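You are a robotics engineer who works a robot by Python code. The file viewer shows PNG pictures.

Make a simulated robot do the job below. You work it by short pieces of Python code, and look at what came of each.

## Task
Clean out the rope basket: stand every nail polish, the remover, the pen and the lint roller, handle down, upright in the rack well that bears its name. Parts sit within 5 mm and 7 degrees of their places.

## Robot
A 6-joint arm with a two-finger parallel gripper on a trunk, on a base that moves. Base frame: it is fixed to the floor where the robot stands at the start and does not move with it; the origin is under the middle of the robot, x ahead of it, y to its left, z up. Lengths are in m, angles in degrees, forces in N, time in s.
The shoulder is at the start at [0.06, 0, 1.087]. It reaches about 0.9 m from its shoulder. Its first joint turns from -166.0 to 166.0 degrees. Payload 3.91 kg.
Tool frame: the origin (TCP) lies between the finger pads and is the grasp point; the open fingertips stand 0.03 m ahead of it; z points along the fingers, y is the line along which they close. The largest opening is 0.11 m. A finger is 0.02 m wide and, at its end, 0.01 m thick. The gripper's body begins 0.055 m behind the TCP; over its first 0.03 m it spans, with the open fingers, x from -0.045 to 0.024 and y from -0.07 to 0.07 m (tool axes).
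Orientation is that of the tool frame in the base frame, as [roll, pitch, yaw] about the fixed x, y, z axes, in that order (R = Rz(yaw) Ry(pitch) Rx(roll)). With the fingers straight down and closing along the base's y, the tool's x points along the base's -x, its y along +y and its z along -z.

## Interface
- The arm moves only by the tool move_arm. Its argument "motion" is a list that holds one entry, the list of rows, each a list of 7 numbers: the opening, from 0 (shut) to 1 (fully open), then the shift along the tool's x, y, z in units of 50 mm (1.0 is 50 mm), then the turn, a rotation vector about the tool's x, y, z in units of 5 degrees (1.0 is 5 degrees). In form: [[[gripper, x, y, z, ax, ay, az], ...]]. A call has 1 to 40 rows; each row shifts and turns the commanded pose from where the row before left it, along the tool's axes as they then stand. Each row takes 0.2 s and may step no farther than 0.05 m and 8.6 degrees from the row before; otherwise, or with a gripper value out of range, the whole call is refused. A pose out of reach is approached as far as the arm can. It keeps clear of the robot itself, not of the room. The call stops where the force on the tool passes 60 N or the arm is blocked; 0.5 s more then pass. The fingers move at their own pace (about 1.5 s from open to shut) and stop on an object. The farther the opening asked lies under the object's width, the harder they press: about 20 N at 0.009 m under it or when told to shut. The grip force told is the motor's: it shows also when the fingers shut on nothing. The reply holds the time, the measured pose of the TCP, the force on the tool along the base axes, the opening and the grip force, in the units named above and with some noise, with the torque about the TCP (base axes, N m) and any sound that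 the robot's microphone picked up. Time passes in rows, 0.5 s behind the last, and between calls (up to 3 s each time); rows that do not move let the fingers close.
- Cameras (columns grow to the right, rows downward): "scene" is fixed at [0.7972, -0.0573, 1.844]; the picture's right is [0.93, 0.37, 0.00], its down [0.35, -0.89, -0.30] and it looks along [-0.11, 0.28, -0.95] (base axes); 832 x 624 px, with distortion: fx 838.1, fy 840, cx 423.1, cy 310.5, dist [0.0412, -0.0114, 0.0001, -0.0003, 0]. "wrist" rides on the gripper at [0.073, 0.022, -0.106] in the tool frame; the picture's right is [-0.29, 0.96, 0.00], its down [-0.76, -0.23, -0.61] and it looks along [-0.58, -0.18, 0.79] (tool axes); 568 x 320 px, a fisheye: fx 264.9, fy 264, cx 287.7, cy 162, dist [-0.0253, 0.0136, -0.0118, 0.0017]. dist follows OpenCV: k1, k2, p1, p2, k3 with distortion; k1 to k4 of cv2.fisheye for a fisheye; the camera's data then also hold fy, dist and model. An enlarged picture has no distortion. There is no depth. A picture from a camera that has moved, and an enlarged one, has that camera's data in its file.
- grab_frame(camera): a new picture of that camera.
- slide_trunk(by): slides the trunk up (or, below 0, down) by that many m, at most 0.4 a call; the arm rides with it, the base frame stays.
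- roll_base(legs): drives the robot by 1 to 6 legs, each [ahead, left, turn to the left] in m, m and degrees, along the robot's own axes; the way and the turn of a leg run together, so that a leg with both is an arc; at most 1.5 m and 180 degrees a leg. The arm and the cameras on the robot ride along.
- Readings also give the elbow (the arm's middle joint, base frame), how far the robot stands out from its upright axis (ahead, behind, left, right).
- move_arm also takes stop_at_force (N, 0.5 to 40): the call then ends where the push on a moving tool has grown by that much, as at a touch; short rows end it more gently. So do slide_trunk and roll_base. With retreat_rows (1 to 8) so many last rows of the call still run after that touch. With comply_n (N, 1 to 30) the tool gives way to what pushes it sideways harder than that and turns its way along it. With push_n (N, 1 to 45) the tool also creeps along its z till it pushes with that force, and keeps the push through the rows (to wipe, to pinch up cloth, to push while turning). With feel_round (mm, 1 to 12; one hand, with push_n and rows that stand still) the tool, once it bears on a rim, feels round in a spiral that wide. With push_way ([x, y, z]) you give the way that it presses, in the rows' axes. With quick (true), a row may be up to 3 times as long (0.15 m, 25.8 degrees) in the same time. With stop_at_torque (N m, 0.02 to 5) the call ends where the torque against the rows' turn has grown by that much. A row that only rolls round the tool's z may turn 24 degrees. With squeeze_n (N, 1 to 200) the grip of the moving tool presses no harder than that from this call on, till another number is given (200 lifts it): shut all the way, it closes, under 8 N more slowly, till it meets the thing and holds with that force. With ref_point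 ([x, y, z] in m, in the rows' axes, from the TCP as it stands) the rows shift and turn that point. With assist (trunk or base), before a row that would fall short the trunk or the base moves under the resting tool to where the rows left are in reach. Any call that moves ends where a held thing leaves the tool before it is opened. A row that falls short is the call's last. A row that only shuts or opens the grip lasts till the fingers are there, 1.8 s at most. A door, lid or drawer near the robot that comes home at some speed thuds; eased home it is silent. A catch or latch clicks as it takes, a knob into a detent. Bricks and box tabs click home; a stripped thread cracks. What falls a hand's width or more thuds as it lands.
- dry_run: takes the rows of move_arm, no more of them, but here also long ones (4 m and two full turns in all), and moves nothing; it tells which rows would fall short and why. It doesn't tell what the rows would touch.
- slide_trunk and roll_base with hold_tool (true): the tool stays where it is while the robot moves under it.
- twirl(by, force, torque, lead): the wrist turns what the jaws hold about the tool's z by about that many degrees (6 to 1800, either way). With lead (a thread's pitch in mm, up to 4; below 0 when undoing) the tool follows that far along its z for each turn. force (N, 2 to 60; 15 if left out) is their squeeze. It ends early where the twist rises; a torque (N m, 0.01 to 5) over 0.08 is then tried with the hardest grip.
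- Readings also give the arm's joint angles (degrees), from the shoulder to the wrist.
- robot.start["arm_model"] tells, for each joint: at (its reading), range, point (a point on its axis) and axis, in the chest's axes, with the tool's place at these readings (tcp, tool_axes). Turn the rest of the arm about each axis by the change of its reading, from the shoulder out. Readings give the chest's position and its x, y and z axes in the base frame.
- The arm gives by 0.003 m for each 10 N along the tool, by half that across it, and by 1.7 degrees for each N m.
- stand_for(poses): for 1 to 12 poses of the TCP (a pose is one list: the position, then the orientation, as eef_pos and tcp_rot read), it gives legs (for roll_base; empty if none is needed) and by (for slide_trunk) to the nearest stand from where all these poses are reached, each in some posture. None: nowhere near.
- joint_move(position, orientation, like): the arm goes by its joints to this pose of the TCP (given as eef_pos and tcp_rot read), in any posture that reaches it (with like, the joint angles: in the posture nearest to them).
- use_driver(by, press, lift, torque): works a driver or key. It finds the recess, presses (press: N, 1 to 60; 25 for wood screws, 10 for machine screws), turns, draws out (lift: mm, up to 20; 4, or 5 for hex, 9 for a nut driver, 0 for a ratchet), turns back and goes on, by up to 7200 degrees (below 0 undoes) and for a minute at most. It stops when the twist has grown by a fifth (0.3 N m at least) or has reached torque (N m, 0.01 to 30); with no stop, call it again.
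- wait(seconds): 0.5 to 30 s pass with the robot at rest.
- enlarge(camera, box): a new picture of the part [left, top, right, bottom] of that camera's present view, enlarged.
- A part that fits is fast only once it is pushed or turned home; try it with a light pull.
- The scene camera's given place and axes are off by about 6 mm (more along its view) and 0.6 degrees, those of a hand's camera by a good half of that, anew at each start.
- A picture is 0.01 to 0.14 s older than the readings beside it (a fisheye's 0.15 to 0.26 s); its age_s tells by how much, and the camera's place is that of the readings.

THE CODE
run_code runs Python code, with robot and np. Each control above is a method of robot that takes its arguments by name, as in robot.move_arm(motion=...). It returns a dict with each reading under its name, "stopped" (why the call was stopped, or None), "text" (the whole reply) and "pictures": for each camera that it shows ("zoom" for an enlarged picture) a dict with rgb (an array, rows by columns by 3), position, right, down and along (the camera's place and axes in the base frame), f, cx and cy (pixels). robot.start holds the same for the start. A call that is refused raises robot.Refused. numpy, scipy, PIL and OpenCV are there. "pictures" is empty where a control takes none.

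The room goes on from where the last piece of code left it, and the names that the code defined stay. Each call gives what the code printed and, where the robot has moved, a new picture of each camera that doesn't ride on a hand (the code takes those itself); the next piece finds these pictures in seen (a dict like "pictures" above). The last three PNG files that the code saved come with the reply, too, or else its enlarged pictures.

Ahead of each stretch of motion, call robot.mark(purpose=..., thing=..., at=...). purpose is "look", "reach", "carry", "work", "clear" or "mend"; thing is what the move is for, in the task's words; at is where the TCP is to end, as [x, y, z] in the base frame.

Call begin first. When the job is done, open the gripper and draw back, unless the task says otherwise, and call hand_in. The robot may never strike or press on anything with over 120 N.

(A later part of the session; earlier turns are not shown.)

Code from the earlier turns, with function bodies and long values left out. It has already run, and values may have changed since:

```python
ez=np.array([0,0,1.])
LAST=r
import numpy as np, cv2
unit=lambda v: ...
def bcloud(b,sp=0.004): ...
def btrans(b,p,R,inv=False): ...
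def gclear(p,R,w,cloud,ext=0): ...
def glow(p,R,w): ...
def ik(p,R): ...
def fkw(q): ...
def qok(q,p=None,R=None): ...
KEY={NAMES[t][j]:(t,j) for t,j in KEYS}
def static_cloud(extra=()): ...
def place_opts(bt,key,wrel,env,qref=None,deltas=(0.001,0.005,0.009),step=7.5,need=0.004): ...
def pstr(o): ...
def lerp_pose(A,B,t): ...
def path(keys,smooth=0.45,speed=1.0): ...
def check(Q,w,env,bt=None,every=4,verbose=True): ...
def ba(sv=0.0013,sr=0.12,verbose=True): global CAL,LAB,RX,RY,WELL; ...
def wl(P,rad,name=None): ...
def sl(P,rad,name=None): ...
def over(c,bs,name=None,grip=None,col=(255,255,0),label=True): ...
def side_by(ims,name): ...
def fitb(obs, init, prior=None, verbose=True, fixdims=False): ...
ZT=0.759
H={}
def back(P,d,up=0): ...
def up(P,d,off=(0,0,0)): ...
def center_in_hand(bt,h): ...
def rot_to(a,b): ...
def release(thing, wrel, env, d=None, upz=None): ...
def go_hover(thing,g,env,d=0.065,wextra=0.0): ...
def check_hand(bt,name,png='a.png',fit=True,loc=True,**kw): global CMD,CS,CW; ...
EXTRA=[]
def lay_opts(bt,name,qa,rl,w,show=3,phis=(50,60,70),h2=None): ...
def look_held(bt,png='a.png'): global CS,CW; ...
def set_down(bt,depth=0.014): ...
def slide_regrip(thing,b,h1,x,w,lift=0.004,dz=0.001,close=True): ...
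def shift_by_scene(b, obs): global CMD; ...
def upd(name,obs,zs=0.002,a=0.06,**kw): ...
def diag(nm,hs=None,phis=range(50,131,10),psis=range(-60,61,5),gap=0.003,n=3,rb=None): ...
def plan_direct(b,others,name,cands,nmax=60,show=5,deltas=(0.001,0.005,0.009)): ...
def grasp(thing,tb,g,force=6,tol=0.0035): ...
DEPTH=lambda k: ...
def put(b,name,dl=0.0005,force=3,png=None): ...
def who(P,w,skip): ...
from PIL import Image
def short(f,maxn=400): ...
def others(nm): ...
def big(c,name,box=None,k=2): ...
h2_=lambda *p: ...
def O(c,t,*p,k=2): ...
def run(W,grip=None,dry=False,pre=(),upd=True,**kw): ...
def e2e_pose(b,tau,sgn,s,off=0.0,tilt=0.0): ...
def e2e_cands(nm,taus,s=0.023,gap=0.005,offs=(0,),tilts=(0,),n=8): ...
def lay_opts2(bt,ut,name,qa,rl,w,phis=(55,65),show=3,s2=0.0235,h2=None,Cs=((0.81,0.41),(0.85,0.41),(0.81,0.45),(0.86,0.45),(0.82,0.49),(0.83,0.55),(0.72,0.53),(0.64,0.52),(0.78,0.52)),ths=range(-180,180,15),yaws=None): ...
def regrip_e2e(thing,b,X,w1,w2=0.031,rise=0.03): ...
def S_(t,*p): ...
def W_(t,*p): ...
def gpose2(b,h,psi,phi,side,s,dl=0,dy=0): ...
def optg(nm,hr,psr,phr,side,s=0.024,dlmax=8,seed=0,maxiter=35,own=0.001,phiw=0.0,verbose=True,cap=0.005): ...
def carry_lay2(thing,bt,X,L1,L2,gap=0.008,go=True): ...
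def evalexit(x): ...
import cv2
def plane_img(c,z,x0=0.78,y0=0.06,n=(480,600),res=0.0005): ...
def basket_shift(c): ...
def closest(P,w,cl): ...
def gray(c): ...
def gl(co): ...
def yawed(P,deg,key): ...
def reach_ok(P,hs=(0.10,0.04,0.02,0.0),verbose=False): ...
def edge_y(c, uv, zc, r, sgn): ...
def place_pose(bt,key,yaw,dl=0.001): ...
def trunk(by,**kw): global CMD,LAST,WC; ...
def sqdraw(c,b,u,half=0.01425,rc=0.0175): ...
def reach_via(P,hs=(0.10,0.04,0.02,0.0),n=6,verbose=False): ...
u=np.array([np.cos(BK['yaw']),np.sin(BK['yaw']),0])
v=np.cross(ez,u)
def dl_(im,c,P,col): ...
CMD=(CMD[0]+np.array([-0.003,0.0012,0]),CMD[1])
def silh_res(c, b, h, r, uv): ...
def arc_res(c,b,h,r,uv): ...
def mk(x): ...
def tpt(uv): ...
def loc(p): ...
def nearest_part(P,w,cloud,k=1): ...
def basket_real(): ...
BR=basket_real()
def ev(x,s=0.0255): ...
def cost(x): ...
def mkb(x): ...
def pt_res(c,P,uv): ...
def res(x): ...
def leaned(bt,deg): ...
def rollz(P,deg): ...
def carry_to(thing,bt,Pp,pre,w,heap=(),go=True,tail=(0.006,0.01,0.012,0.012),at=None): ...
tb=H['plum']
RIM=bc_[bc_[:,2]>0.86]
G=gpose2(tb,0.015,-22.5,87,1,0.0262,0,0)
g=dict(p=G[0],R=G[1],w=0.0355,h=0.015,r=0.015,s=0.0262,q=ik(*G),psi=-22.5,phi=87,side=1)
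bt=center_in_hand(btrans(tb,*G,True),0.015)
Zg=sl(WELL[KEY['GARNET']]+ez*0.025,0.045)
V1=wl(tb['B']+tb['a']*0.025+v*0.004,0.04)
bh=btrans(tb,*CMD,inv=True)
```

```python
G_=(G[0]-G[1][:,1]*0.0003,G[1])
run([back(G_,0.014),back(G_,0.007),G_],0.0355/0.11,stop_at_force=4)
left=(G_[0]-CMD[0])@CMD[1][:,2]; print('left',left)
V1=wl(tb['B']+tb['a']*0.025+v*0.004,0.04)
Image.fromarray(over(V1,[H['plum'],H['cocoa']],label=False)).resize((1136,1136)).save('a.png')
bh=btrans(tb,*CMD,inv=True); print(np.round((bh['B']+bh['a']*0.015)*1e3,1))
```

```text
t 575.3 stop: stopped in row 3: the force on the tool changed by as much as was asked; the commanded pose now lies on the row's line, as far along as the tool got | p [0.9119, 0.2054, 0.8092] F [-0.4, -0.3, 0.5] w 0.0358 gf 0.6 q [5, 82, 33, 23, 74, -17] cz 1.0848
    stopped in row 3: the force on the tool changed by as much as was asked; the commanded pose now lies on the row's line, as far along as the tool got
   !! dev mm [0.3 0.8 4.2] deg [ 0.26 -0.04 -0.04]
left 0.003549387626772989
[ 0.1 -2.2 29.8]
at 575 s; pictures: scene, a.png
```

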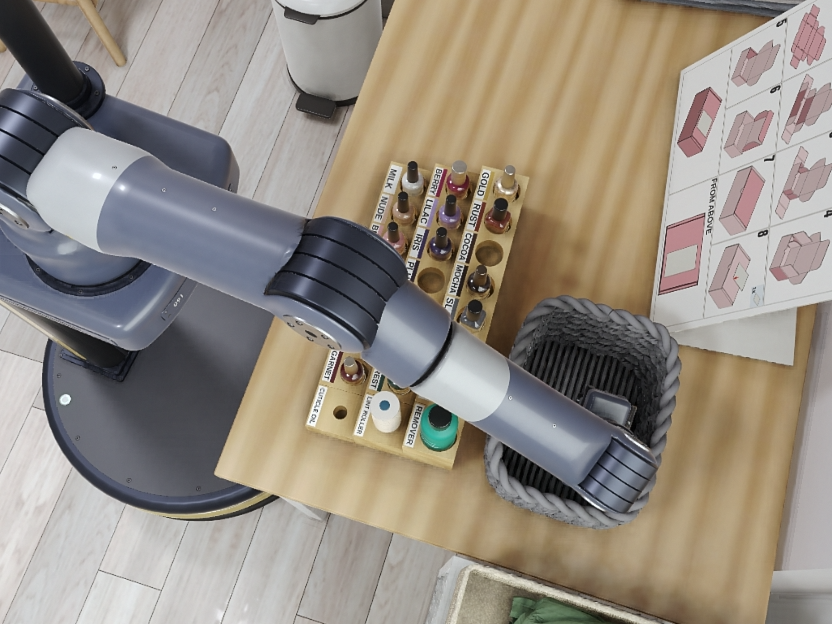

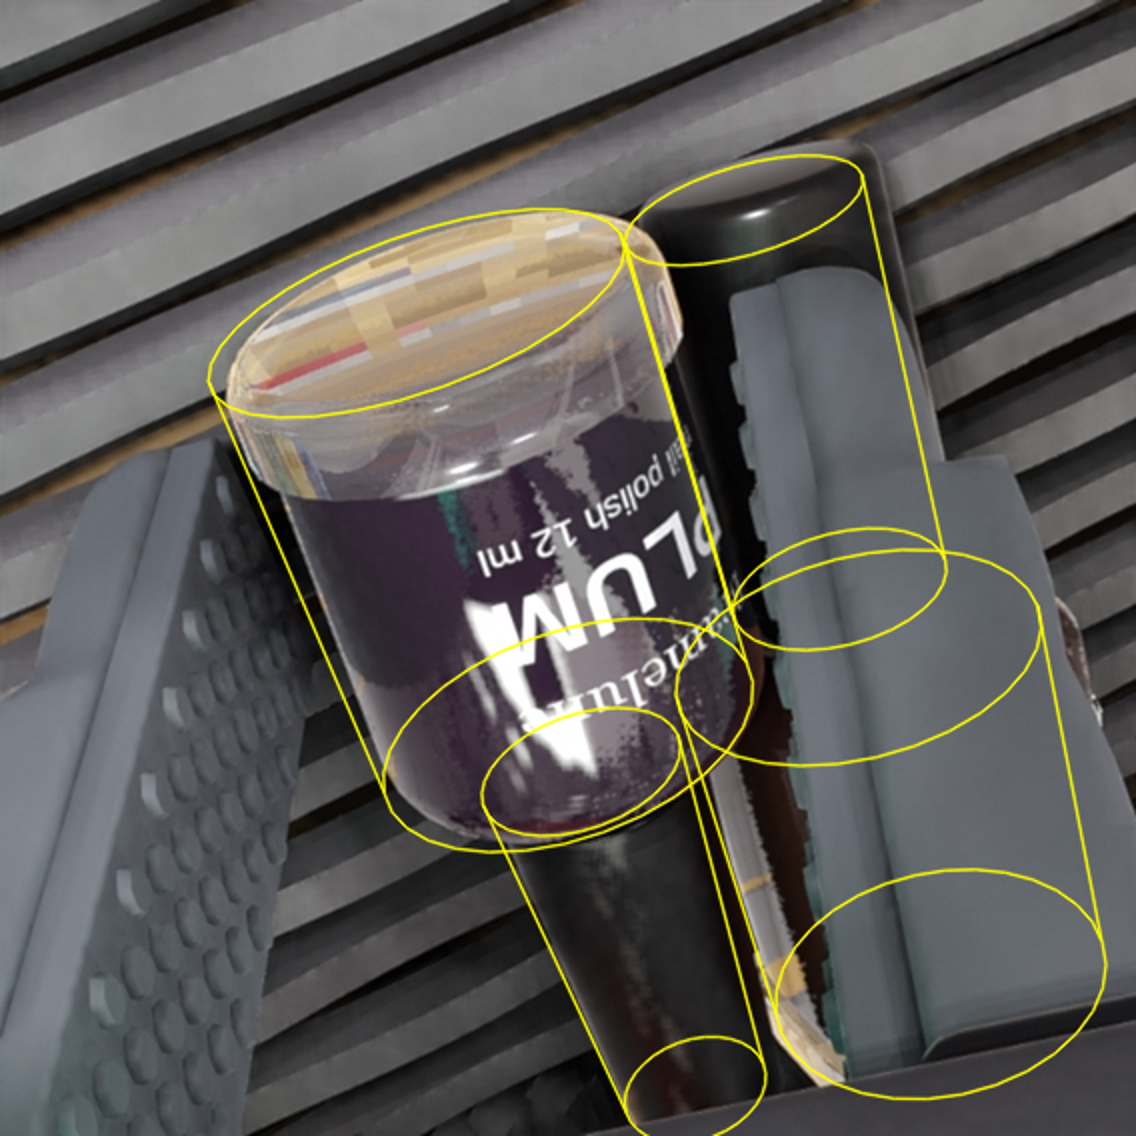

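```python
P_=back(CMD,-0.0012)
run([P_,P_],[0.0355/0.11,0.0])
print(LAST['width'],LAST['gripper_force'])
bt=center_in_hand(btrans(tb,*CMD,inv=True),0.015); bt['B']=bt['B']+np.array([0,0,0.0265-(bt['B']+bt['a']*0.015)[2]])
V1=wl(tb['B']+tb['a']*0.025+v*0.004,0.04)
Image.fromarray(over(V1,[btrans(bt,*CMD)],label=False)).resize((1136,1136)).save('a.png')
```

```text
t 575.9 stop: None | p [0.9127, 0.2053, 0.81] F [-0.3, -1.1, 5.0] w 0.0296 gf 20.1 q [5, 82, 33, 23, 74, -17] cz 1.085
    dev mm [ 0.6 -0.4  2.4] deg [-0.3  -0.1   0.11]
0.0296 20.1
at 576 s; pictures: scene, a.png
```

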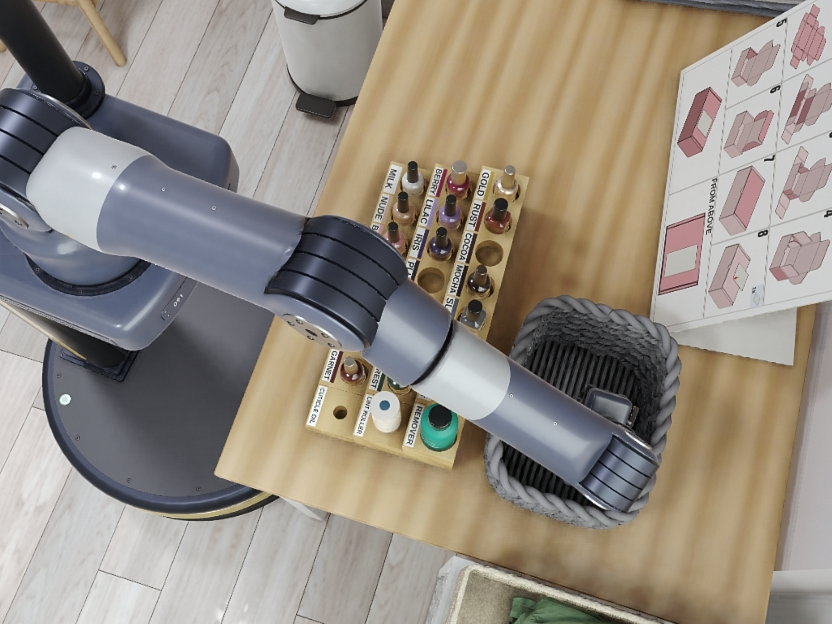

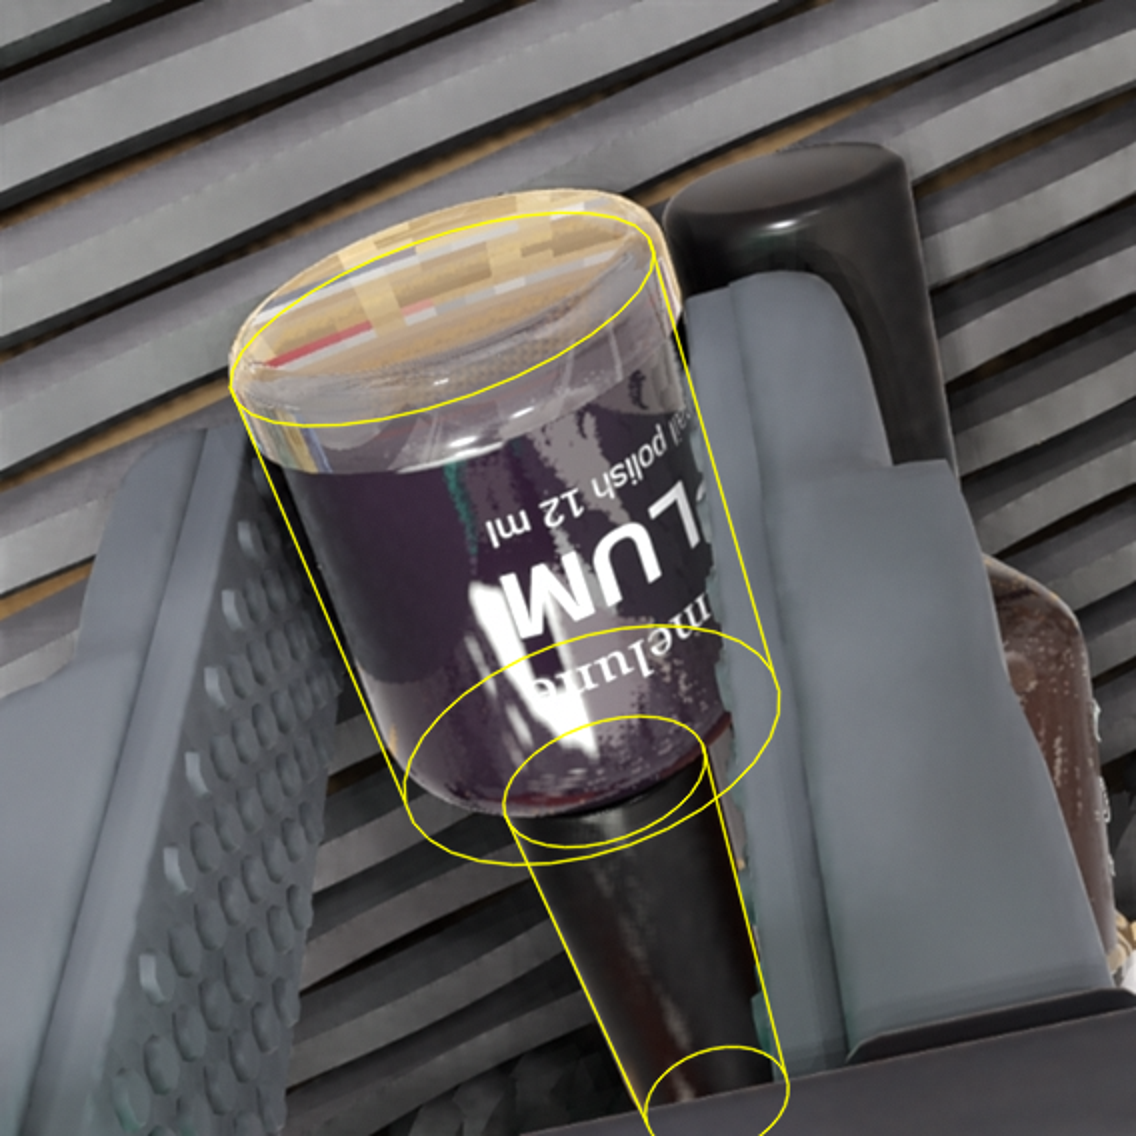

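```python
plum0=H.pop('plum')
robot.mark(purpose='carry',thing='nail polish PLUM',at=[0.78,0.52,0.80])
I0=V1
L0=back(CMD,0.02); L0=(L0[0]-u*0.004,L0[1])
run([lerp_pose(CMD,L0,0.4),L0])
bw=btrans(bt,*CMD)
V1=wl(bw['B']+bw['a']*0.025+v*0.004,0.04)
Image.fromarray(over(V1,[bw],label=False)).resize((1136,1136)).save('a.png')
```

```text
t 576.8 stop: None | p [0.9085, 0.1969, 0.8255] F [0.5, 0.5, -0.4] w 0.0295 gf 20.6 q [5, 79, 35, 22, 74, -17] cz 1.0848
    dev mm [-0.8 -0.1 -0.2] deg [-0.43  0.13 -0.04]
at 577 s; pictures: scene, a.png
```

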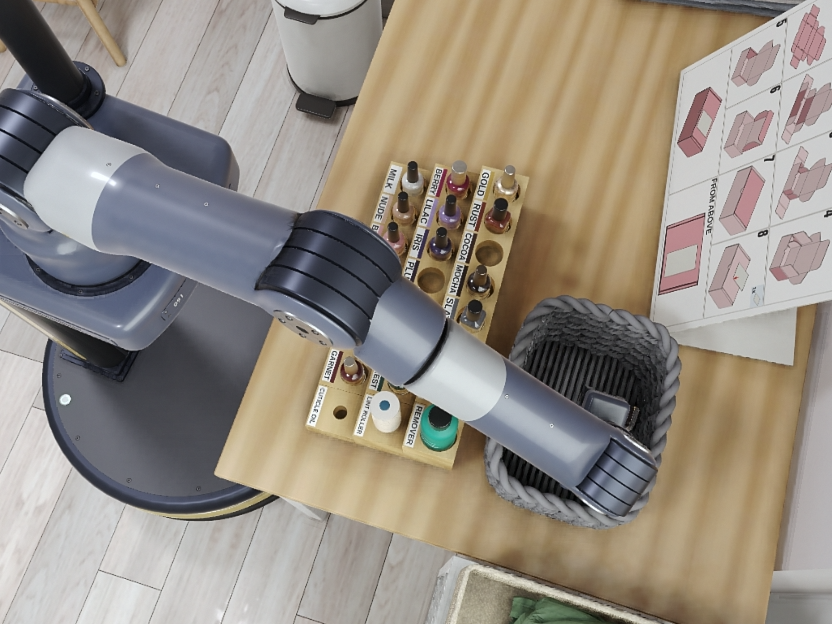

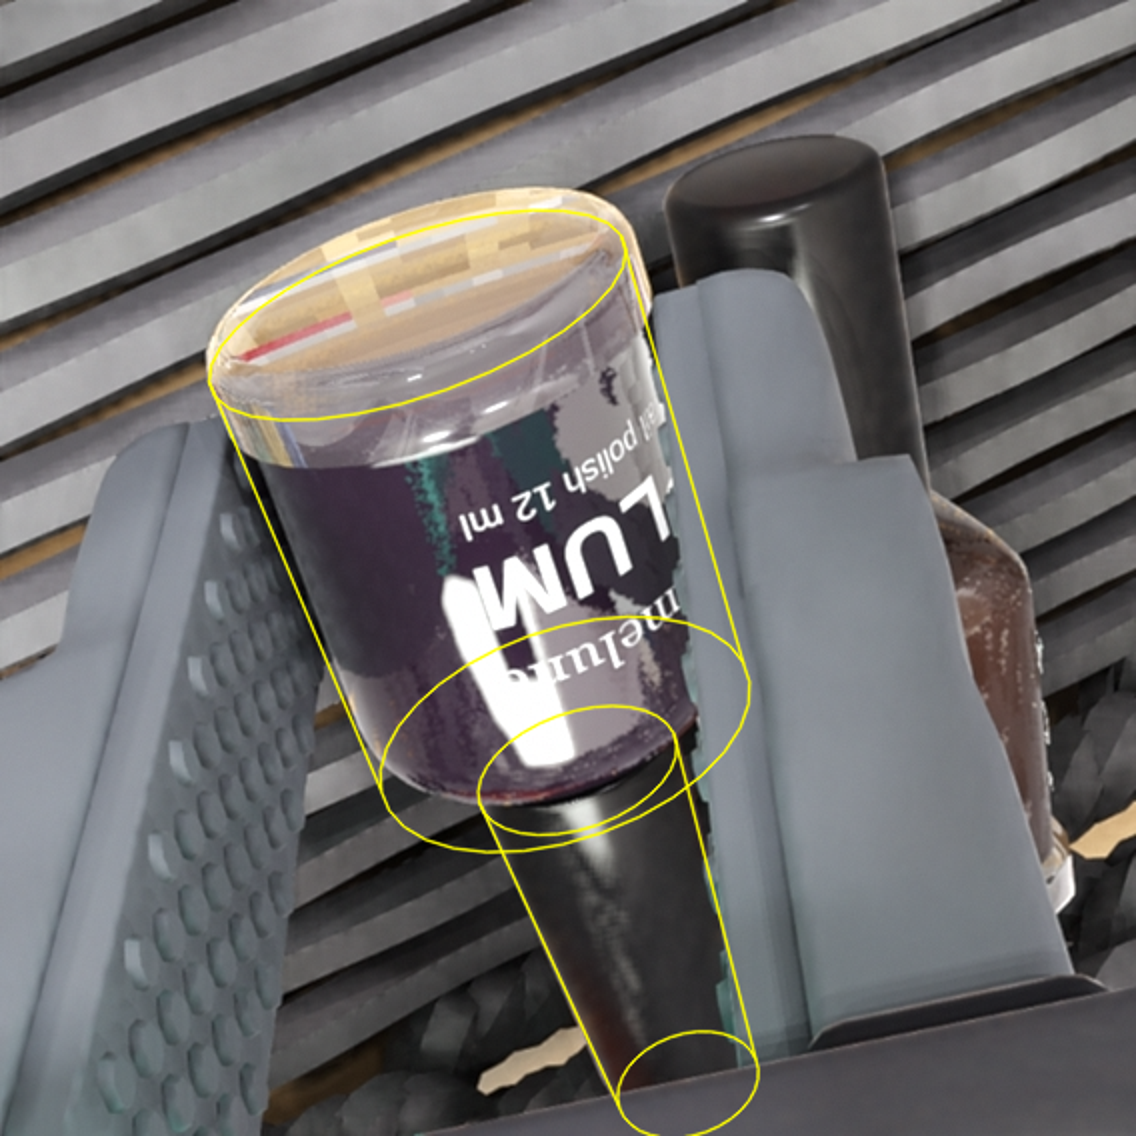

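```python
V2=wl(bw['B']+bw['a']*0.025+v*0.004,0.04)
g1=cv2.cvtColor(V1['rgb'],cv2.COLOR_RGB2GRAY).astype('f4'); g2_=cv2.cvtColor(V2['rgb'],cv2.COLOR_RGB2GRAY).astype('f4')
print('bottle',cv2.phaseCorrelate(g1[230:370,200:330].copy(),g2_[230:370,200:330].copy()),'finger',cv2.phaseCorrelate(g1[120:260,330:470].copy(),g2_[120:260,330:470].copy()))
bt['B']=bt['B']+np.array([0.0005,0,0.002])
Xs=lay_opts(bt,'PLUM',ik(*CMD),0.0153,0.035,phis=(45,50,55),show=8)
```

```text
bottle ((0.49935427036169244, 0.009390579114722186), 0.9957940480346051) finger ((-0.0037949470013387554, 0.0003801344395526485), 0.9922337997474788)
lay 9.9 (0.81, 0.4) 90 [-23.  69.  60.  -3.  52. -65.] phi2 45 [-39.  96.  13. -34. 100. -49.] yaw75 dl1 df4.5 db15.0 wd0.34 q[5, 49, 111, 79, 45, -151] sc11.0
lay 9.5 (0.81, 0.44) 105 [-27.  71.  56.  -4.  54. -76.] phi2 45 [-44.  91.  25. -38.  90. -52.] yaw75 dl1 df4.5 db15.0 wd0.34 q[5, 49, 111, 79, 45, -151] sc11.0
lay 9.1 (0.85, 0.4) 105 [-22.  74.  49.  -3.  57. -82.] phi2 45 [-39.  92.  23. -40.  88. -56.] yaw75 dl1 df4.5 db15.0 wd0.34 q[5, 49, 111, 79, 45, -151] sc11.0
lay 8.8 (0.76, 0.57) -45 [-39.  75.  47.   3.  58.  81.] phi2 45 [-22.  94.  18.  40.  90.  58.] yaw-60 dl1 df5.5 db10.7 wd0.40 q[-41, 52, 100, -57, 56, 146] sc12.0
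lay 8.7 (0.64, 0.52) 120 [-44.  61.  80.  -4.  39. -72.] phi2 45 [-64.  78.  56. -37.  78. -38.] yaw75 dl1 df4.5 db15.0 wd0.34 q[5, 49, 111, 79, 45, -151] sc11.0
lay 8.6 (0.78, 0.52) -45 [-34.  73.  51.   3.  56.  76.] phi2 45 [-17.  95.  16.  39.  93.  55.] yaw-60 dl1 df5.5 db10.7 wd0.40 q[-41, 52, 100, -57, 56, 146] sc12.0
lay 8.5 (0.86, 0.45) 120 [-26.  78.  40.  -3.  62. -93.] phi2 45 [-43.  90.  28. -45.  79. -62.] yaw75 dl1 df4.5 db15.0 wd0.34 q[5, 49, 111, 79, 45, -151] sc11.0
lay 8.5 (0.82, 0.49) 120 [-31.  76.  46.  -3.  59. -88.] phi2 45 [-48.  90.  28. -43.  82. -58.] yaw75 dl1 df4.5 db15.0 wd0.34 q[5, 49, 111, 79, 45, -151] sc11.0
at 577 s; pictures: 1212_zoom.png
```

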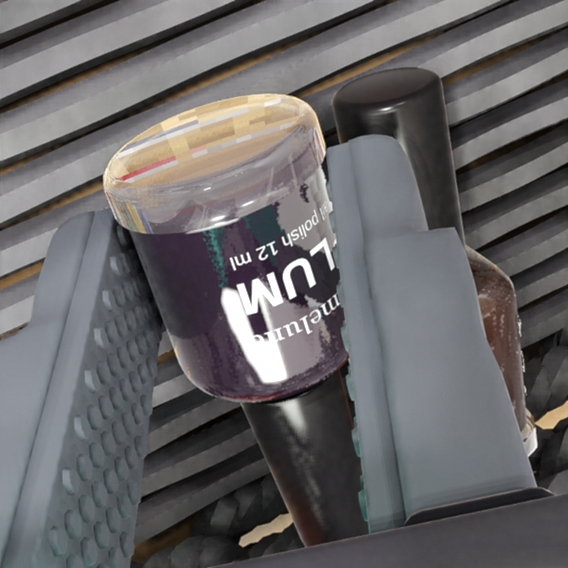

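```python
X=Xs[1]
L1=back(CMD,0.04); L1=(L1[0]+np.array([-0.008,0.012,0]),L1[1]); L2=(np.array([0.885,0.215,0.94]),CMD[1])
env=static_cloud(EXTRA); w=0.031
Pp=up(X['P1'],0.020); best=None
for hv in (0.0,0.02,0.04):
  for mode in ('j','l'):
    Pu=up(Pp,0.05); Pm=lerp_pose(L2,Pu,0.55); Pm=(np.r_[Pm[0][:2],max(L2[0][2],Pu[0][2])+hv],Pm[1])
    W,Q=path([CMD,L1+('l',),L2+('l',),Pm+(mode,),Pu+(mode,),Pp+('l',)],smooth=0.35)
    wr,bad=check(Q,w,env,bt,6,verbose=False); sc=min(min(wr),0.008)*1e3-bad*5-len(W)*0.25
    if best is None or sc>best[0]: best=(sc,W,Q)
sc,W,Q=best; wr,bad=check(Q,w,env,bt)
if min(wr)>0.004 and run(W,dry=True):
    robot.mark(purpose='carry',thing='nail polish PLUM',at=X['P1'][0].tolist())
    run(W+[up(Pp,-d) for d in (0.006,0.01,0.012,0.012)])
    look_held(bt)
```

```text
clear finger 15.0@0.00 body 9.2@0.00 held 9.9@0.00 arm 71.9@0.00 badq 0
dry 18 every row is in reach
t 581.4 stop: None | p [0.812, 0.4391, 0.8094] F [0.3, -1.4, -1.1] w 0.0295 gf 19.6 q [-27, 70, 56, -4, 55, -76] cz 1.0855
    dev mm [ 1.2  2.1 -2.3] deg [-0.3  -0.09  0.06]
at 581 s; pictures: scene, a.png
```

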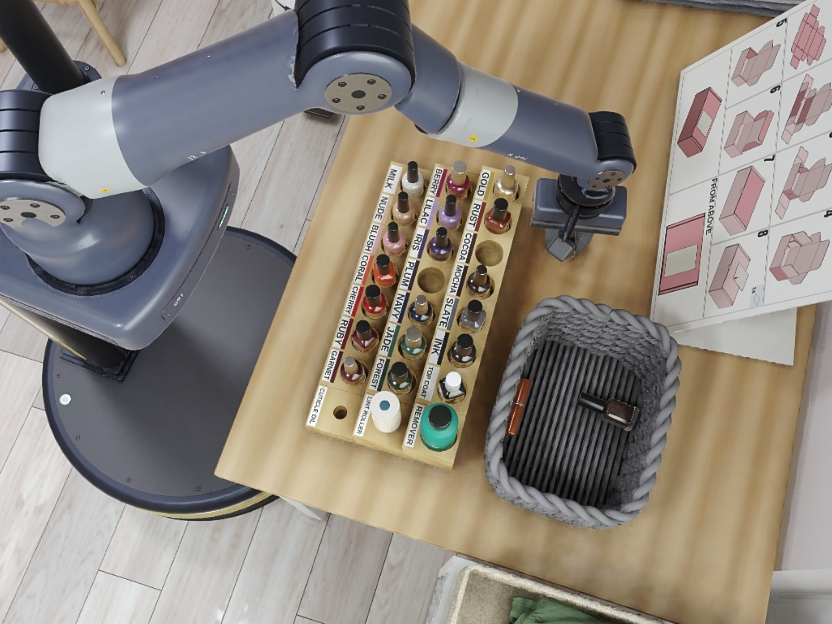

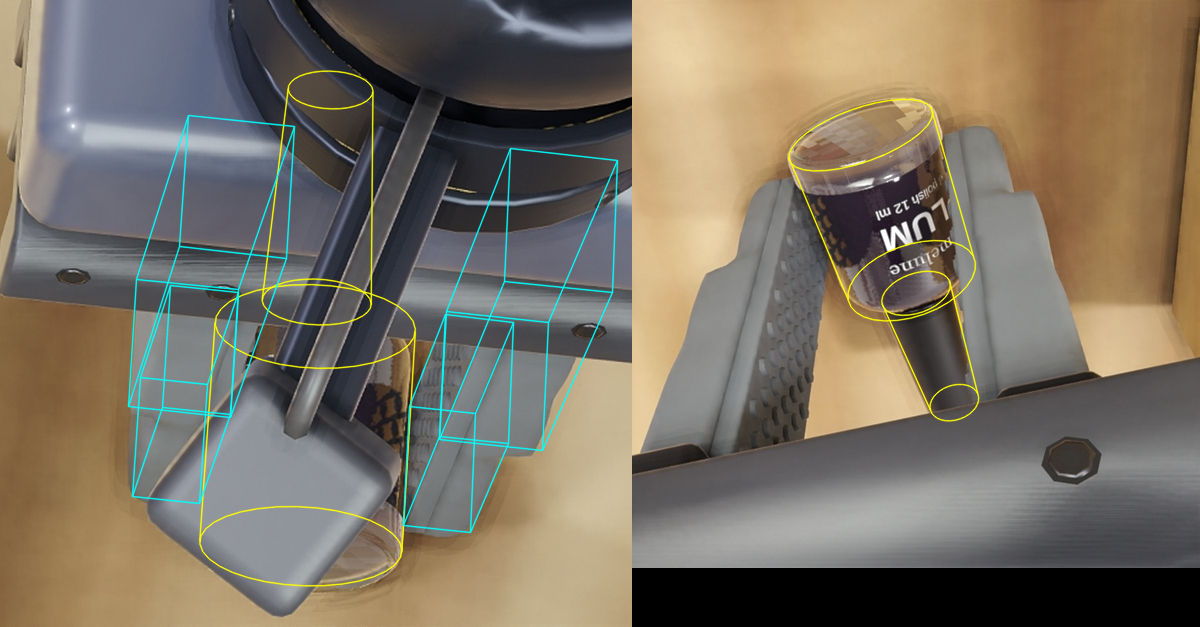

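```python
b=set_down(bt)
b_=btrans(bt,*CMD); print(b_['B'],b_['a'])
M=b_['B']+b_['a']*0.015; M[2]=ZT+0.0155; a_=b_['a'].copy(); a_[2]=0; b_['a']=unit(a_); b_['B']=M-b_['a']*0.015
r=slide_regrip('nail polish PLUM (by its cap)',b_,0.015,X,0.034,close=False)
print(r)
b=b_
CS=sl(b['B']+b['a']*0.037,0.05); CW=wl(b['B']+b['a']*0.04,0.055)
side_by([over(CS,[b],label=False),over(CW,[b],label=False)],'a.png')
```

```text
t 582.8 stop: stopped in row 4: the force on the tool changed by as much as was asked; the commanded pose now lies on the row's line, as far along as the tool got | p [0.8111, 0.4378, 0.8035] F [0.8, -0.3, 0.7] w 0.0295 gf 20.0 q [-27, 71, 56, -4, 54, -76] cz 1.0854
    stopped in row 4: the force on the tool changed by as much as was asked; the commanded pose now lies on the row's line, as far along as the tool got
   !! dev mm [ 0.2 -2.3  8.9] deg [-0.07 -0.12 -0.02]
axis over table 16.23040597757508 15.745172044075883 tips 13.98032019473694
[0.8166 0.4201 0.7752] [-0.2593  0.9658 -0.0064]
clear finger 15.0@0.00 body 5.9@0.38 held 15.0@0.00 arm 74.7@0.19 badq 0
lowest tip 4.125632005703551 start 13.976804289469555
dry 7 every row is in reach
t 585.2 stop: None | p [0.7958, 0.4966, 0.7916] F [0.4, -0.3, 1.0] w 0.0336 gf 0.1 q [-44, 91, 25, -38, 90, -53] cz 1.0855
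    dev mm [-0.3  0.4 -0.6] deg [ 0.06  0.29 -0.01]
(True, {'B': array([0.8166, 0.4201, 0.7745]), 'a': array([-0.2593,  0.9658,  0.    ]), 'L': np.float64(0.07563278996764965), 'rb': np.float64(0.014903782727815748), 'hb': np.float64(0.03599999992236397), 'rc': np.float64(0.008120479829962179), 'rc2': np.float64(0.006371853781649275), 'hc': np.float64(0.04011179434926914), 'name': 'plum', 'sq': False, 'hg': 0.015})
at 585 s; pictures: scene, a.png
```

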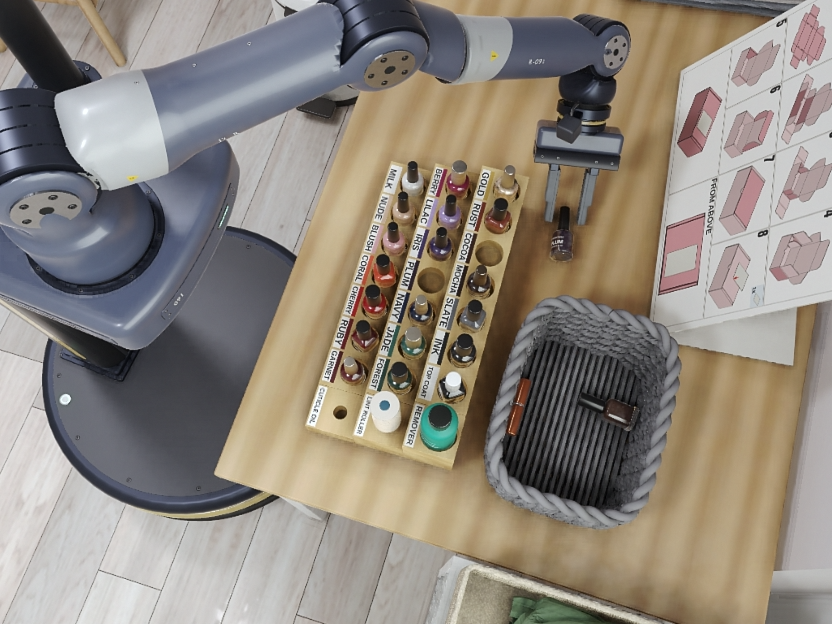

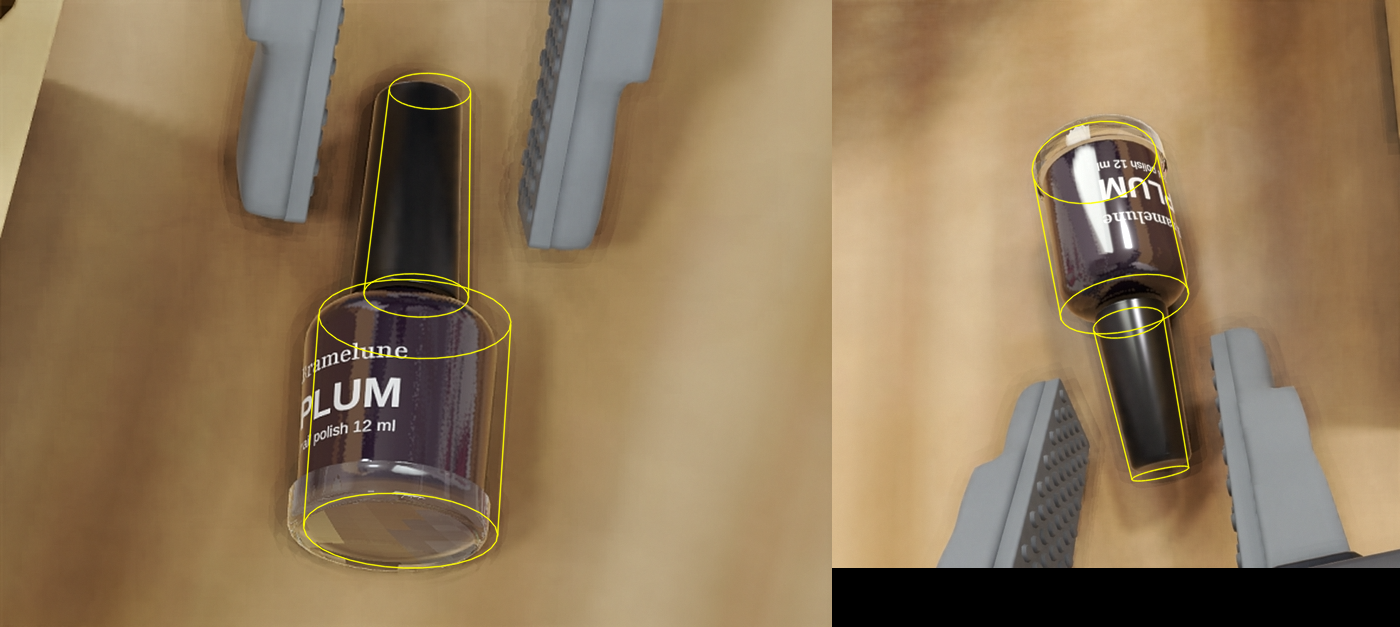

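```python
run([CMD],0.0); print(LAST['width'])
b=dict(b); b['B']=b['B']-b['a']*0.001; b['a']=unit(b['a']+np.array([0,0,-0.02])); b['B'][2]+=0.0003
bt=center_in_hand(btrans(b,*CMD,inv=True),X['h2']); print(bt['B'],bt['a'])
os_=place_opts(bt,KEY['PLUM'],0.023,static_cloud(EXTRA),qref=ik(*CMD))
for o in os_[:8]: print(pstr(o))
```

```text
t 586.1 stop: None | p [0.7954, 0.4966, 0.792] F [1.2, 0.2, 2.4] w 0.0146 gf 20.1 q [-44, 91, 25, -38, 90, -53] cz 1.0855
    mean force: [-0.27, 0.18, 0.67]
    dev mm [-1.   1.2 -0.3] deg [-0.1   0.25  0.1 ]
0.0146
[0.0446 0.     0.0678] [-0.7208  0.     -0.6931]
yaw82 dl1 df5.3 db15.0 wd0.36 q[6, 50, 107, 70, 50, -149] sc9.7
yaw-22 dl1 df7.0 db15.0 wd0.30 q[-39, 47, 119, -105, 41, 162] sc8.2
yaw75 dl5 df6.8 db15.0 wd0.34 q[6, 48, 111, 78, 47, -151] sc8.2
yaw75 dl1 df4.0 db15.0 wd0.34 q[6, 49, 111, 79, 47, -152] sc8.1
yaw-60 dl1 df5.0 db11.5 wd0.40 q[-42, 52, 100, -57, 57, 147] sc7.5
yaw68 dl5 df5.1 db15.0 wd0.32 q[5, 47, 115, 89, 44, -155] sc7.0
yaw-60 dl5 df7.8 db14.0 wd0.40 q[-42, 52, 100, -57, 57, 146] sc6.5
yaw-53 dl5 df5.9 db15.0 wd0.38 q[-42, 50, 104, -64, 53, 147] sc6.4
at 586 s; pictures: scene
```

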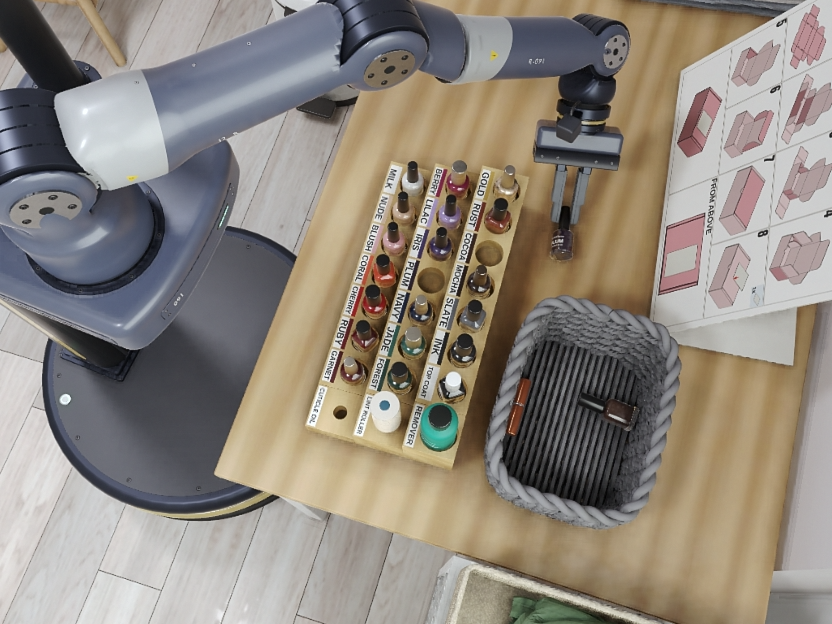

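```python
def carry_to(thing,bt,Pp,pre,w,heap=(),go=True,tail=(0.006,0.01,0.012,0.012),at=None,need=0.003,hvs=(0.0,0.025,0.05,0.08,0.11),ts=(0.5,0.35,0.65),rise=0.04):
    env_=static_cloud(list(heap)); best=None; L=pre[-1]; Pu=up(Pp,rise)
    qa,qb=ik(*L),ik(*Pu)
    for mode in ('j','m'):
      for hv in hvs:
        for t in ts:
            F=fkw(qa+(qb-qa)*t); pm=L[0]+(Pu[0]-L[0])*t if mode=='m' else F[0]
            Pm=(np.r_[pm[:2],max(L[0][2],Pu[0][2],0.93)+hv],F[1])
            if ik(*Pm) is None: continue
            try: W,Q=path([CMD]+[p_+('l',) for p_ in pre]+[Pm+('j',),Pu+('j',),Pp+('l',)],smooth=0.35)
            except Exception as e: continue
            wr,bad=check(Q[int(len(Q)*0.14):int(len(Q)*0.93)],w,env_,bt,6,verbose=False)
            sc=min(min(wr),0.012)*1e3-bad*5-len(W)*0.25
            if best is None or sc>best[0]: best=(sc,W,Q,hv,mode,t)
    sc,W,Q,hv,mode,t=best
    print('rows',len(W),hv,mode,t,end=' '); wr,bad=check(Q,w,env_,bt)
    if go and min(wr)>need and run(W,dry=True):
        robot.mark(purpose='carry',thing=thing,at=list(map(float,at if at is not None else Pp[0])))
        run(W+[up(Pp,-d) for d in tail]); return True
    return False
o=os_[0]; P=(o['p'],o['R'])
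Pp=up(P,0.018-0.001+0.010+0.012)
r=carry_to('nail polish PLUM',bt,Pp,[up(CMD,0.08)],0.016,heap=list(H.values()),at=P[0])
print(r)
if r: b=check_hand(bt,'PLUM',fit=False)
```

```text
rows 19 0.08 j 0.5 clear finger 15.0@0.00 body 15.0@0.00 held 9.5@1.00 arm 89.0@0.00 badq 0
dry 19 every row is in reach
t 590.7 stop: None | p [0.664, 0.2885, 0.907] F [-0.7, -0.1, -0.3] w 0.0146 gf 20.0 q [6, 45, 108, 67, 52, -144] cz 1.0846
    dev mm [-0.7 -1.7 -1.4] deg [-0.06  0.01  0.12]
True
labels 6 cost 0.2 hand-cmd [-0.2 -0.8 -0.1] hand-meas [-0.1 -0.7  0.1] sd [0.3 0.7 0.5]
foot off well [-0.9 -2.4  8.7] lean 0.0
at 591 s; pictures: scene, a.png
```

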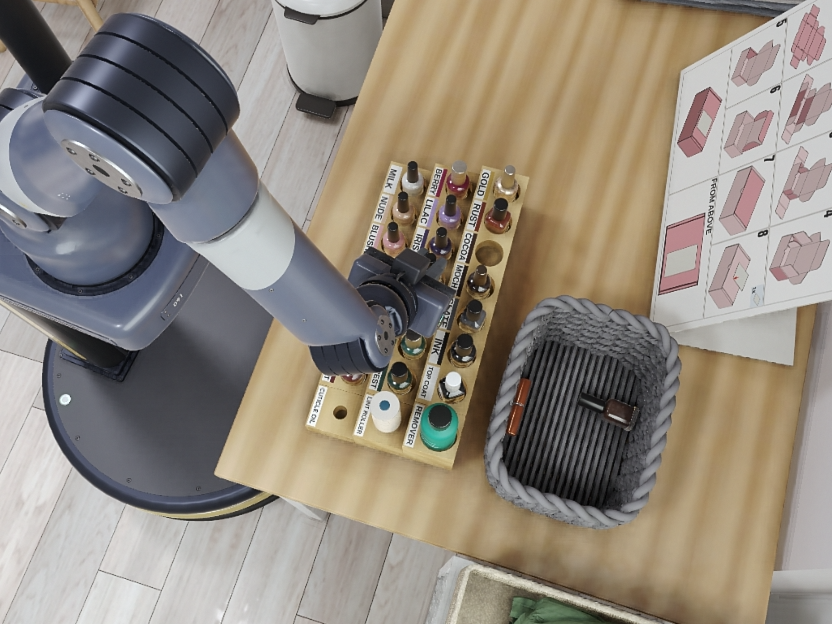

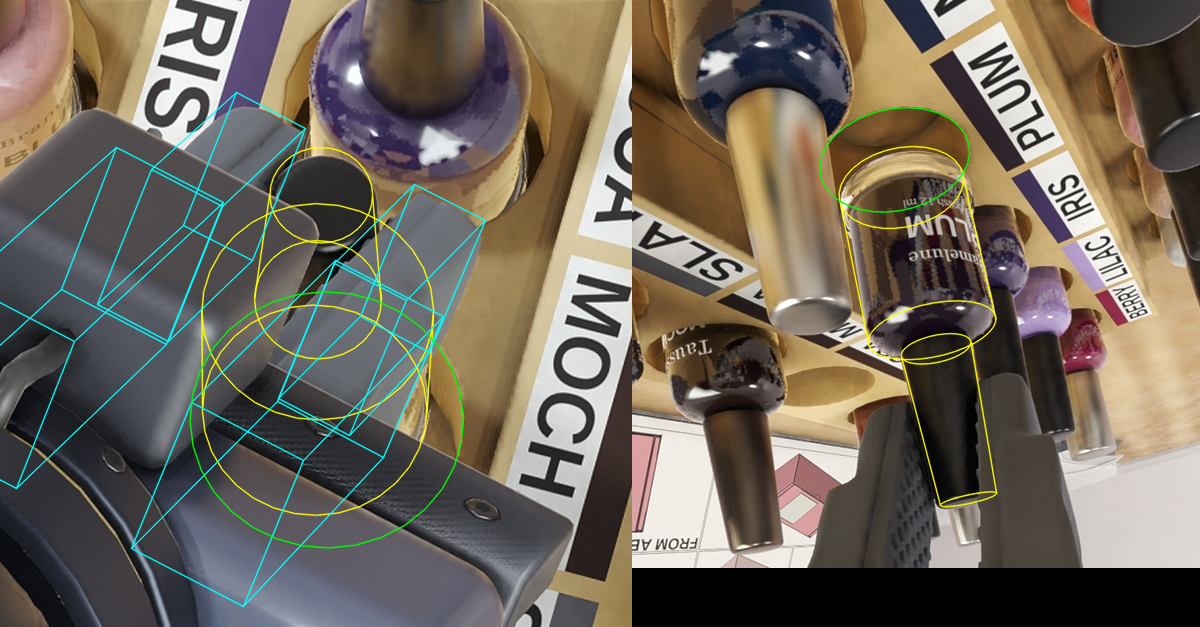

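```python
b=dict(b); b['B']=b['B']+np.array([0.0003,-0.0006,0.0005])
ok,bt=put(b,'PLUM',png='a.png'); print(ok)
Image.fromarray(wl(WELL[KEY['PLUM']]+ez*0.02,0.05)['rgb']).save('b.png')
C2=sl([0.935,0.225,0.78],0.045); Image.fromarray(C2['rgb']).save('c.png')
```

```text
t 592.7 stop: None | p [0.6654, 0.2925, 0.8808] F [0.1, -0.6, -0.1] w 0.0146 gf 19.8 q [6, 50, 107, 70, 50, -149] cz 1.0845
    dev mm [0.9 1.2 0.5] deg [-0.02  0.01 -0.02]
foot [  0.    0.  -17.5]
True
at 593 s; pictures: scene, a.png, b.png, c.png
```

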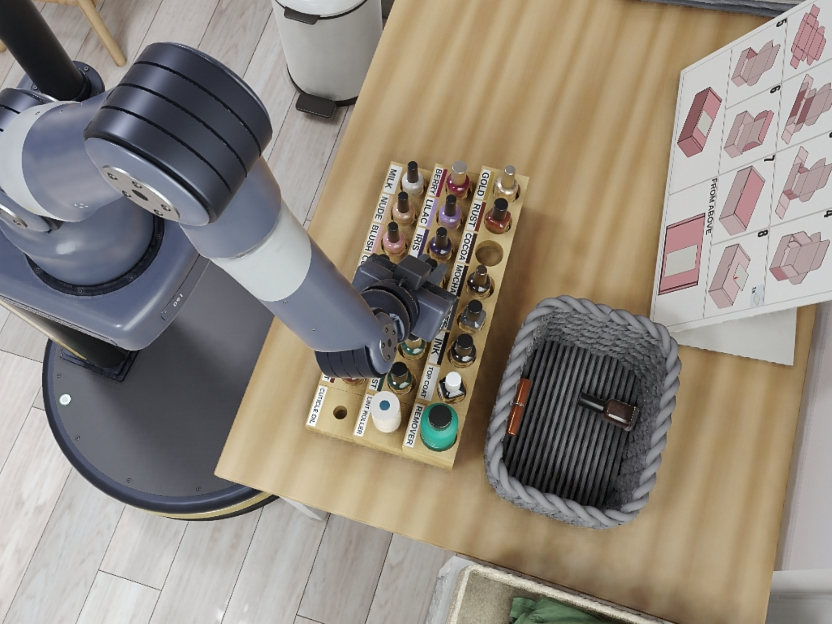

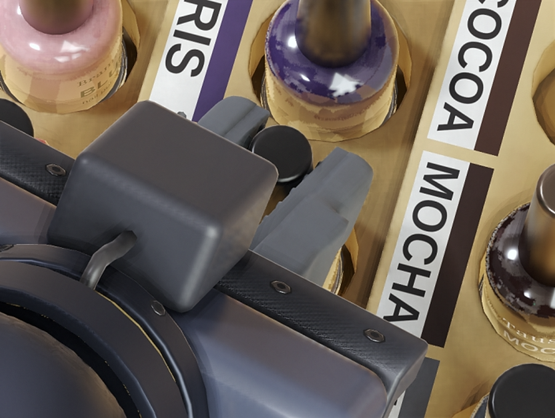

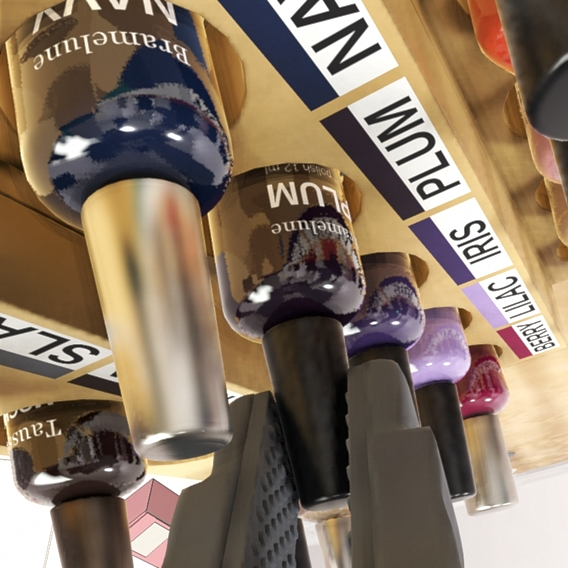

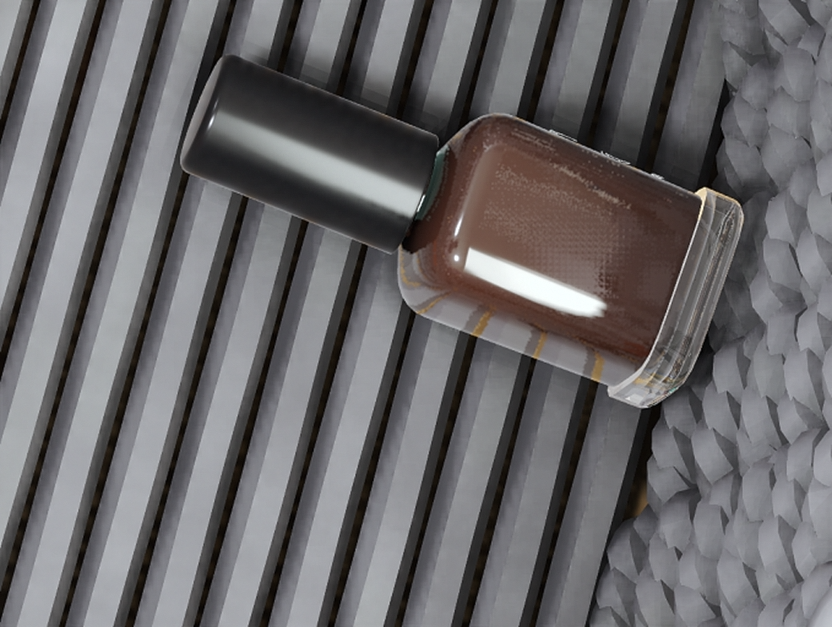

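```python
obs=[(C2,'c1',(207,113)),(C2,'cs',(330,90),(285,214)),(C2,'c0',(420,195)),(C2,'b0',(697,302))]
H['cocoa']=fitb(obs,H['cocoa'],dict(z=(0.7797,0.001),L=0.001,a=0.1),fixdims=True)
tb=H['cocoa']; print(loc(tb['B']),loc(tb['B']+tb['a']*tb['L']))
Image.fromarray(over(C2,[tb],label=False)).save('a.png')
a_=tb['a'].copy(); a_[2]=0; M=tb['B']+tb['a']*0.04; M[2]=0.7797; tb=dict(tb,a=unit(a_)); tb['B']=M-tb['a']*0.04; H['cocoa']=tb
env=static_cloud(); pc=bcloud(H['pen']).astype('f4')
res_=[]
for side in (1,-1):
  for h in (0.054,0.059,0.063):
    for phi in (58,62,66,70,75,80,85,90):
        G=gpose2(tb,h,0,phi,side,0.023,0,0); q=ik(*G)
        if q is None or not qok(q,*G): continue
        c=min(min(gclear(*back(G,d),0.028,RIM)[1],gclear(*back(G,d),0.028,BR)[1]) for d in (0,0.02,0.05))
        if c<0.003: continue
        bt_=btrans(tb,*G,True); os_=place_opts(bt_,KEY['COCOA'],0.025,env,qref=q,deltas=(0.001,))
        print(side,h,phi,'c%.1f'%(c*1e3),np.round(q),[pstr(o) for o in os_[:2]])
```

```text
cocoa B[0.9718 0.2417 0.7778] T[0.8981 0.2399 0.7856] elev6 L74.1 rb14.8 hb36.0 rc8.6/8.6 hc42.2 cost 2.5 sdB [0.7 0.7 1.7] sda [1.3 4.4]
[76.4 24.9] [ 2.8 29.5]
-1 0.054 90 c9.9 [-5. 79. 38. -0. 63.  4.] []
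-1 0.059 90 c8.9 [-5. 78. 40. -0. 62.  4.] []
-1 0.063 90 c8.6 [-5. 77. 42. -0. 61.  4.] []
at 593 s; pictures: a.png
```

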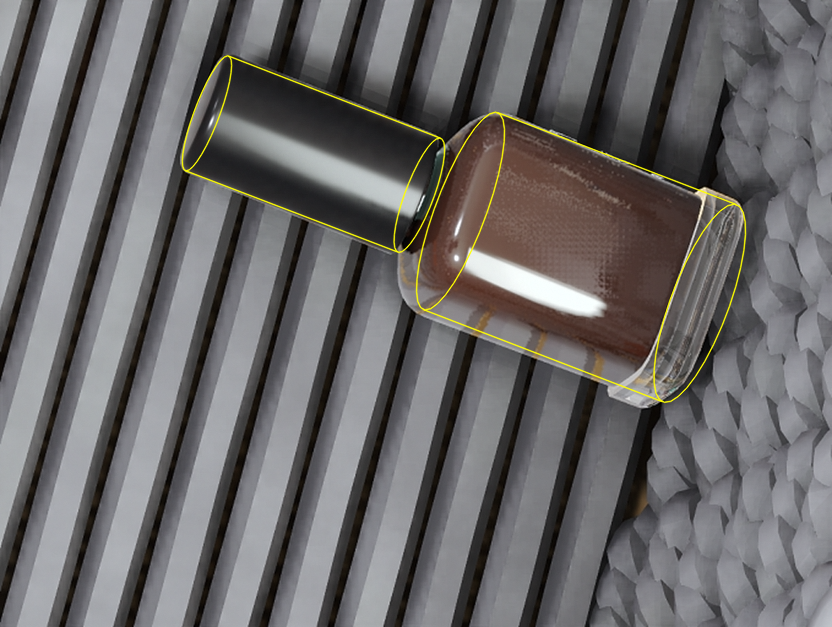

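```python
for side in (1,-1):
  for psi in (-24,-16,-9,9,16,24):
   for h in (0.056,0.062):
    for phi in (60,64,68,72,76,80,84,88):
        G=gpose2(tb,h,psi,phi,side,0.0235,0,0); q=ik(*G)
        if q is None or not qok(q,*G): continue
        c=min(min(gclear(*back(G,d),0.026,RIM)[1],gclear(*back(G,d),0.026,BR)[1]) for d in (0,0.02,0.05))
        if c<0.002: continue
        bt_=btrans(tb,*G,True); os_=place_opts(bt_,KEY['COCOA'],0.025,env,qref=q,deltas=(0.001,0.005),step=15)
        print(side,psi,h,phi,'c%.1f fl%.1f'%(c*1e3,(glow(*G,0.026)[0]-0.765)*1e3),np.round(q),[pstr(o) for o in os_[:2]])
        break
```

```text
1 -9 0.056 76 c2.3 fl2.5 [  -9.   72.   56.  -16.   40. -162.] []
1 -9 0.062 80 c2.4 fl3.1 [  -9.   73.   53.  -14.   46. -164.] []
1 16 0.056 68 c2.3 fl-1.0 [  0.  70.  65.  36.  27. 152.] []
1 16 0.062 72 c6.4 fl-0.6 [  0.  70.  63.  30.  33. 157.] []
1 24 0.056 72 c8.0 fl-3.1 [  3.  72.  60.  42.  38. 147.] []
1 24 0.062 72 c2.4 fl-3.1 [  3.  72.  62.  43.  37. 146.] []
-1 9 0.056 88 c4.3 fl4.3 [-2. 77. 42. 11. 59. -5.] []
-1 9 0.062 88 c3.2 fl4.3 [-2. 76. 45. 11. 58. -5.] []
at 593 s; pictures: none, as the robot has not moved
```

```python
G=gpose2(tb,0.058,0,90,-1,0.023,0,0)
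g=dict(p=G[0],R=G[1],w=0.029,h=0.058,r=0.0086,s=0.023,q=ik(*G),psi=0,phi=90,side=-1)
bt=center_in_hand(btrans(tb,*G,True),0.058)
Xs=lay_opts(bt,'COCOA',g['q'],0.0143,0.025,phis=(50,55,60,65),show=8)
print(nearest_part(G,0.029,RIM))
```

```text
lay 11.9 (0.83, 0.55) -180 [-36.  78.  42.  -0.  60.  36.] phi2 65 [-42.  70.  65. -34.  30.  69.] yaw-15 dl1 df7.0 db15.0 wd0.33 q[-43, 56, 111, -115, 58, -14] sc12.5
lay 11.5 (0.76, 0.57) -165 [-41.  71.  58.  -0.  51.  25.] phi2 65 [-46.  65.  79. -42.  19.  68.] yaw-15 dl1 df7.0 db15.0 wd0.33 q[-43, 56, 111, -115, 58, -14] sc12.5
lay 11.2 (0.85, 0.4) 105 [-25.  75.  48.  -0.  57.  99.] phi2 50 [-38.  89.  27. -37.  83. 123.] yaw105 dl1 df6.0 db11.6 wd0.49 q[-1, 57, 82, 53, 69, 43] sc12.5
lay 11.2 (0.83, 0.55) 165 [-37.  79.  40.  -0.  62.  51.] phi2 65 [-44.  73.  57. -33.  41.  83.] yaw-15 dl1 df7.0 db15.0 wd0.33 q[-43, 56, 111, -115, 58, -14] sc12.5
lay 11.1 (0.83, 0.55) -180 [-36.  78.  42.  -0.  60.  36.] phi2 60 [-43.  70.  68. -48.  27.  83.] yaw-15 dl1 df6.9 db15.0 wd0.34 q[-42, 53, 111, -113, 52, -18] sc12.5
lay 11.0 (0.76, 0.57) -180 [-42.  72.  56.  -0.  52.  41.] phi2 65 [-49.  67.  74. -41.  29.  83.] yaw-15 dl1 df7.0 db15.0 wd0.33 q[-43, 56, 111, -115, 58, -14] sc12.5
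lay 10.9 (0.86, 0.45) 120 [-28.  79.  40.  -0.  61.  88.] phi2 50 [-42.  87.  31. -41.  75. 117.] yaw105 dl1 df6.0 db11.6 wd0.49 q[-1, 57, 82, 53, 69, 43] sc12.5
lay 10.7 (0.82, 0.49) 120 [-33.  76.  45.  -0.  59.  93.] phi2 50 [-47.  87.  31. -39.  78. 121.] yaw105 dl1 df6.0 db11.6 wd0.49 q[-1, 57, 82, 53, 69, 43] sc12.5
(array([0.811, 0.235, 0.886], dtype=float32), array([102.7,  -2.3, -83.3]), 9.1)
at 593 s; pictures: none, as the robot has not moved
```

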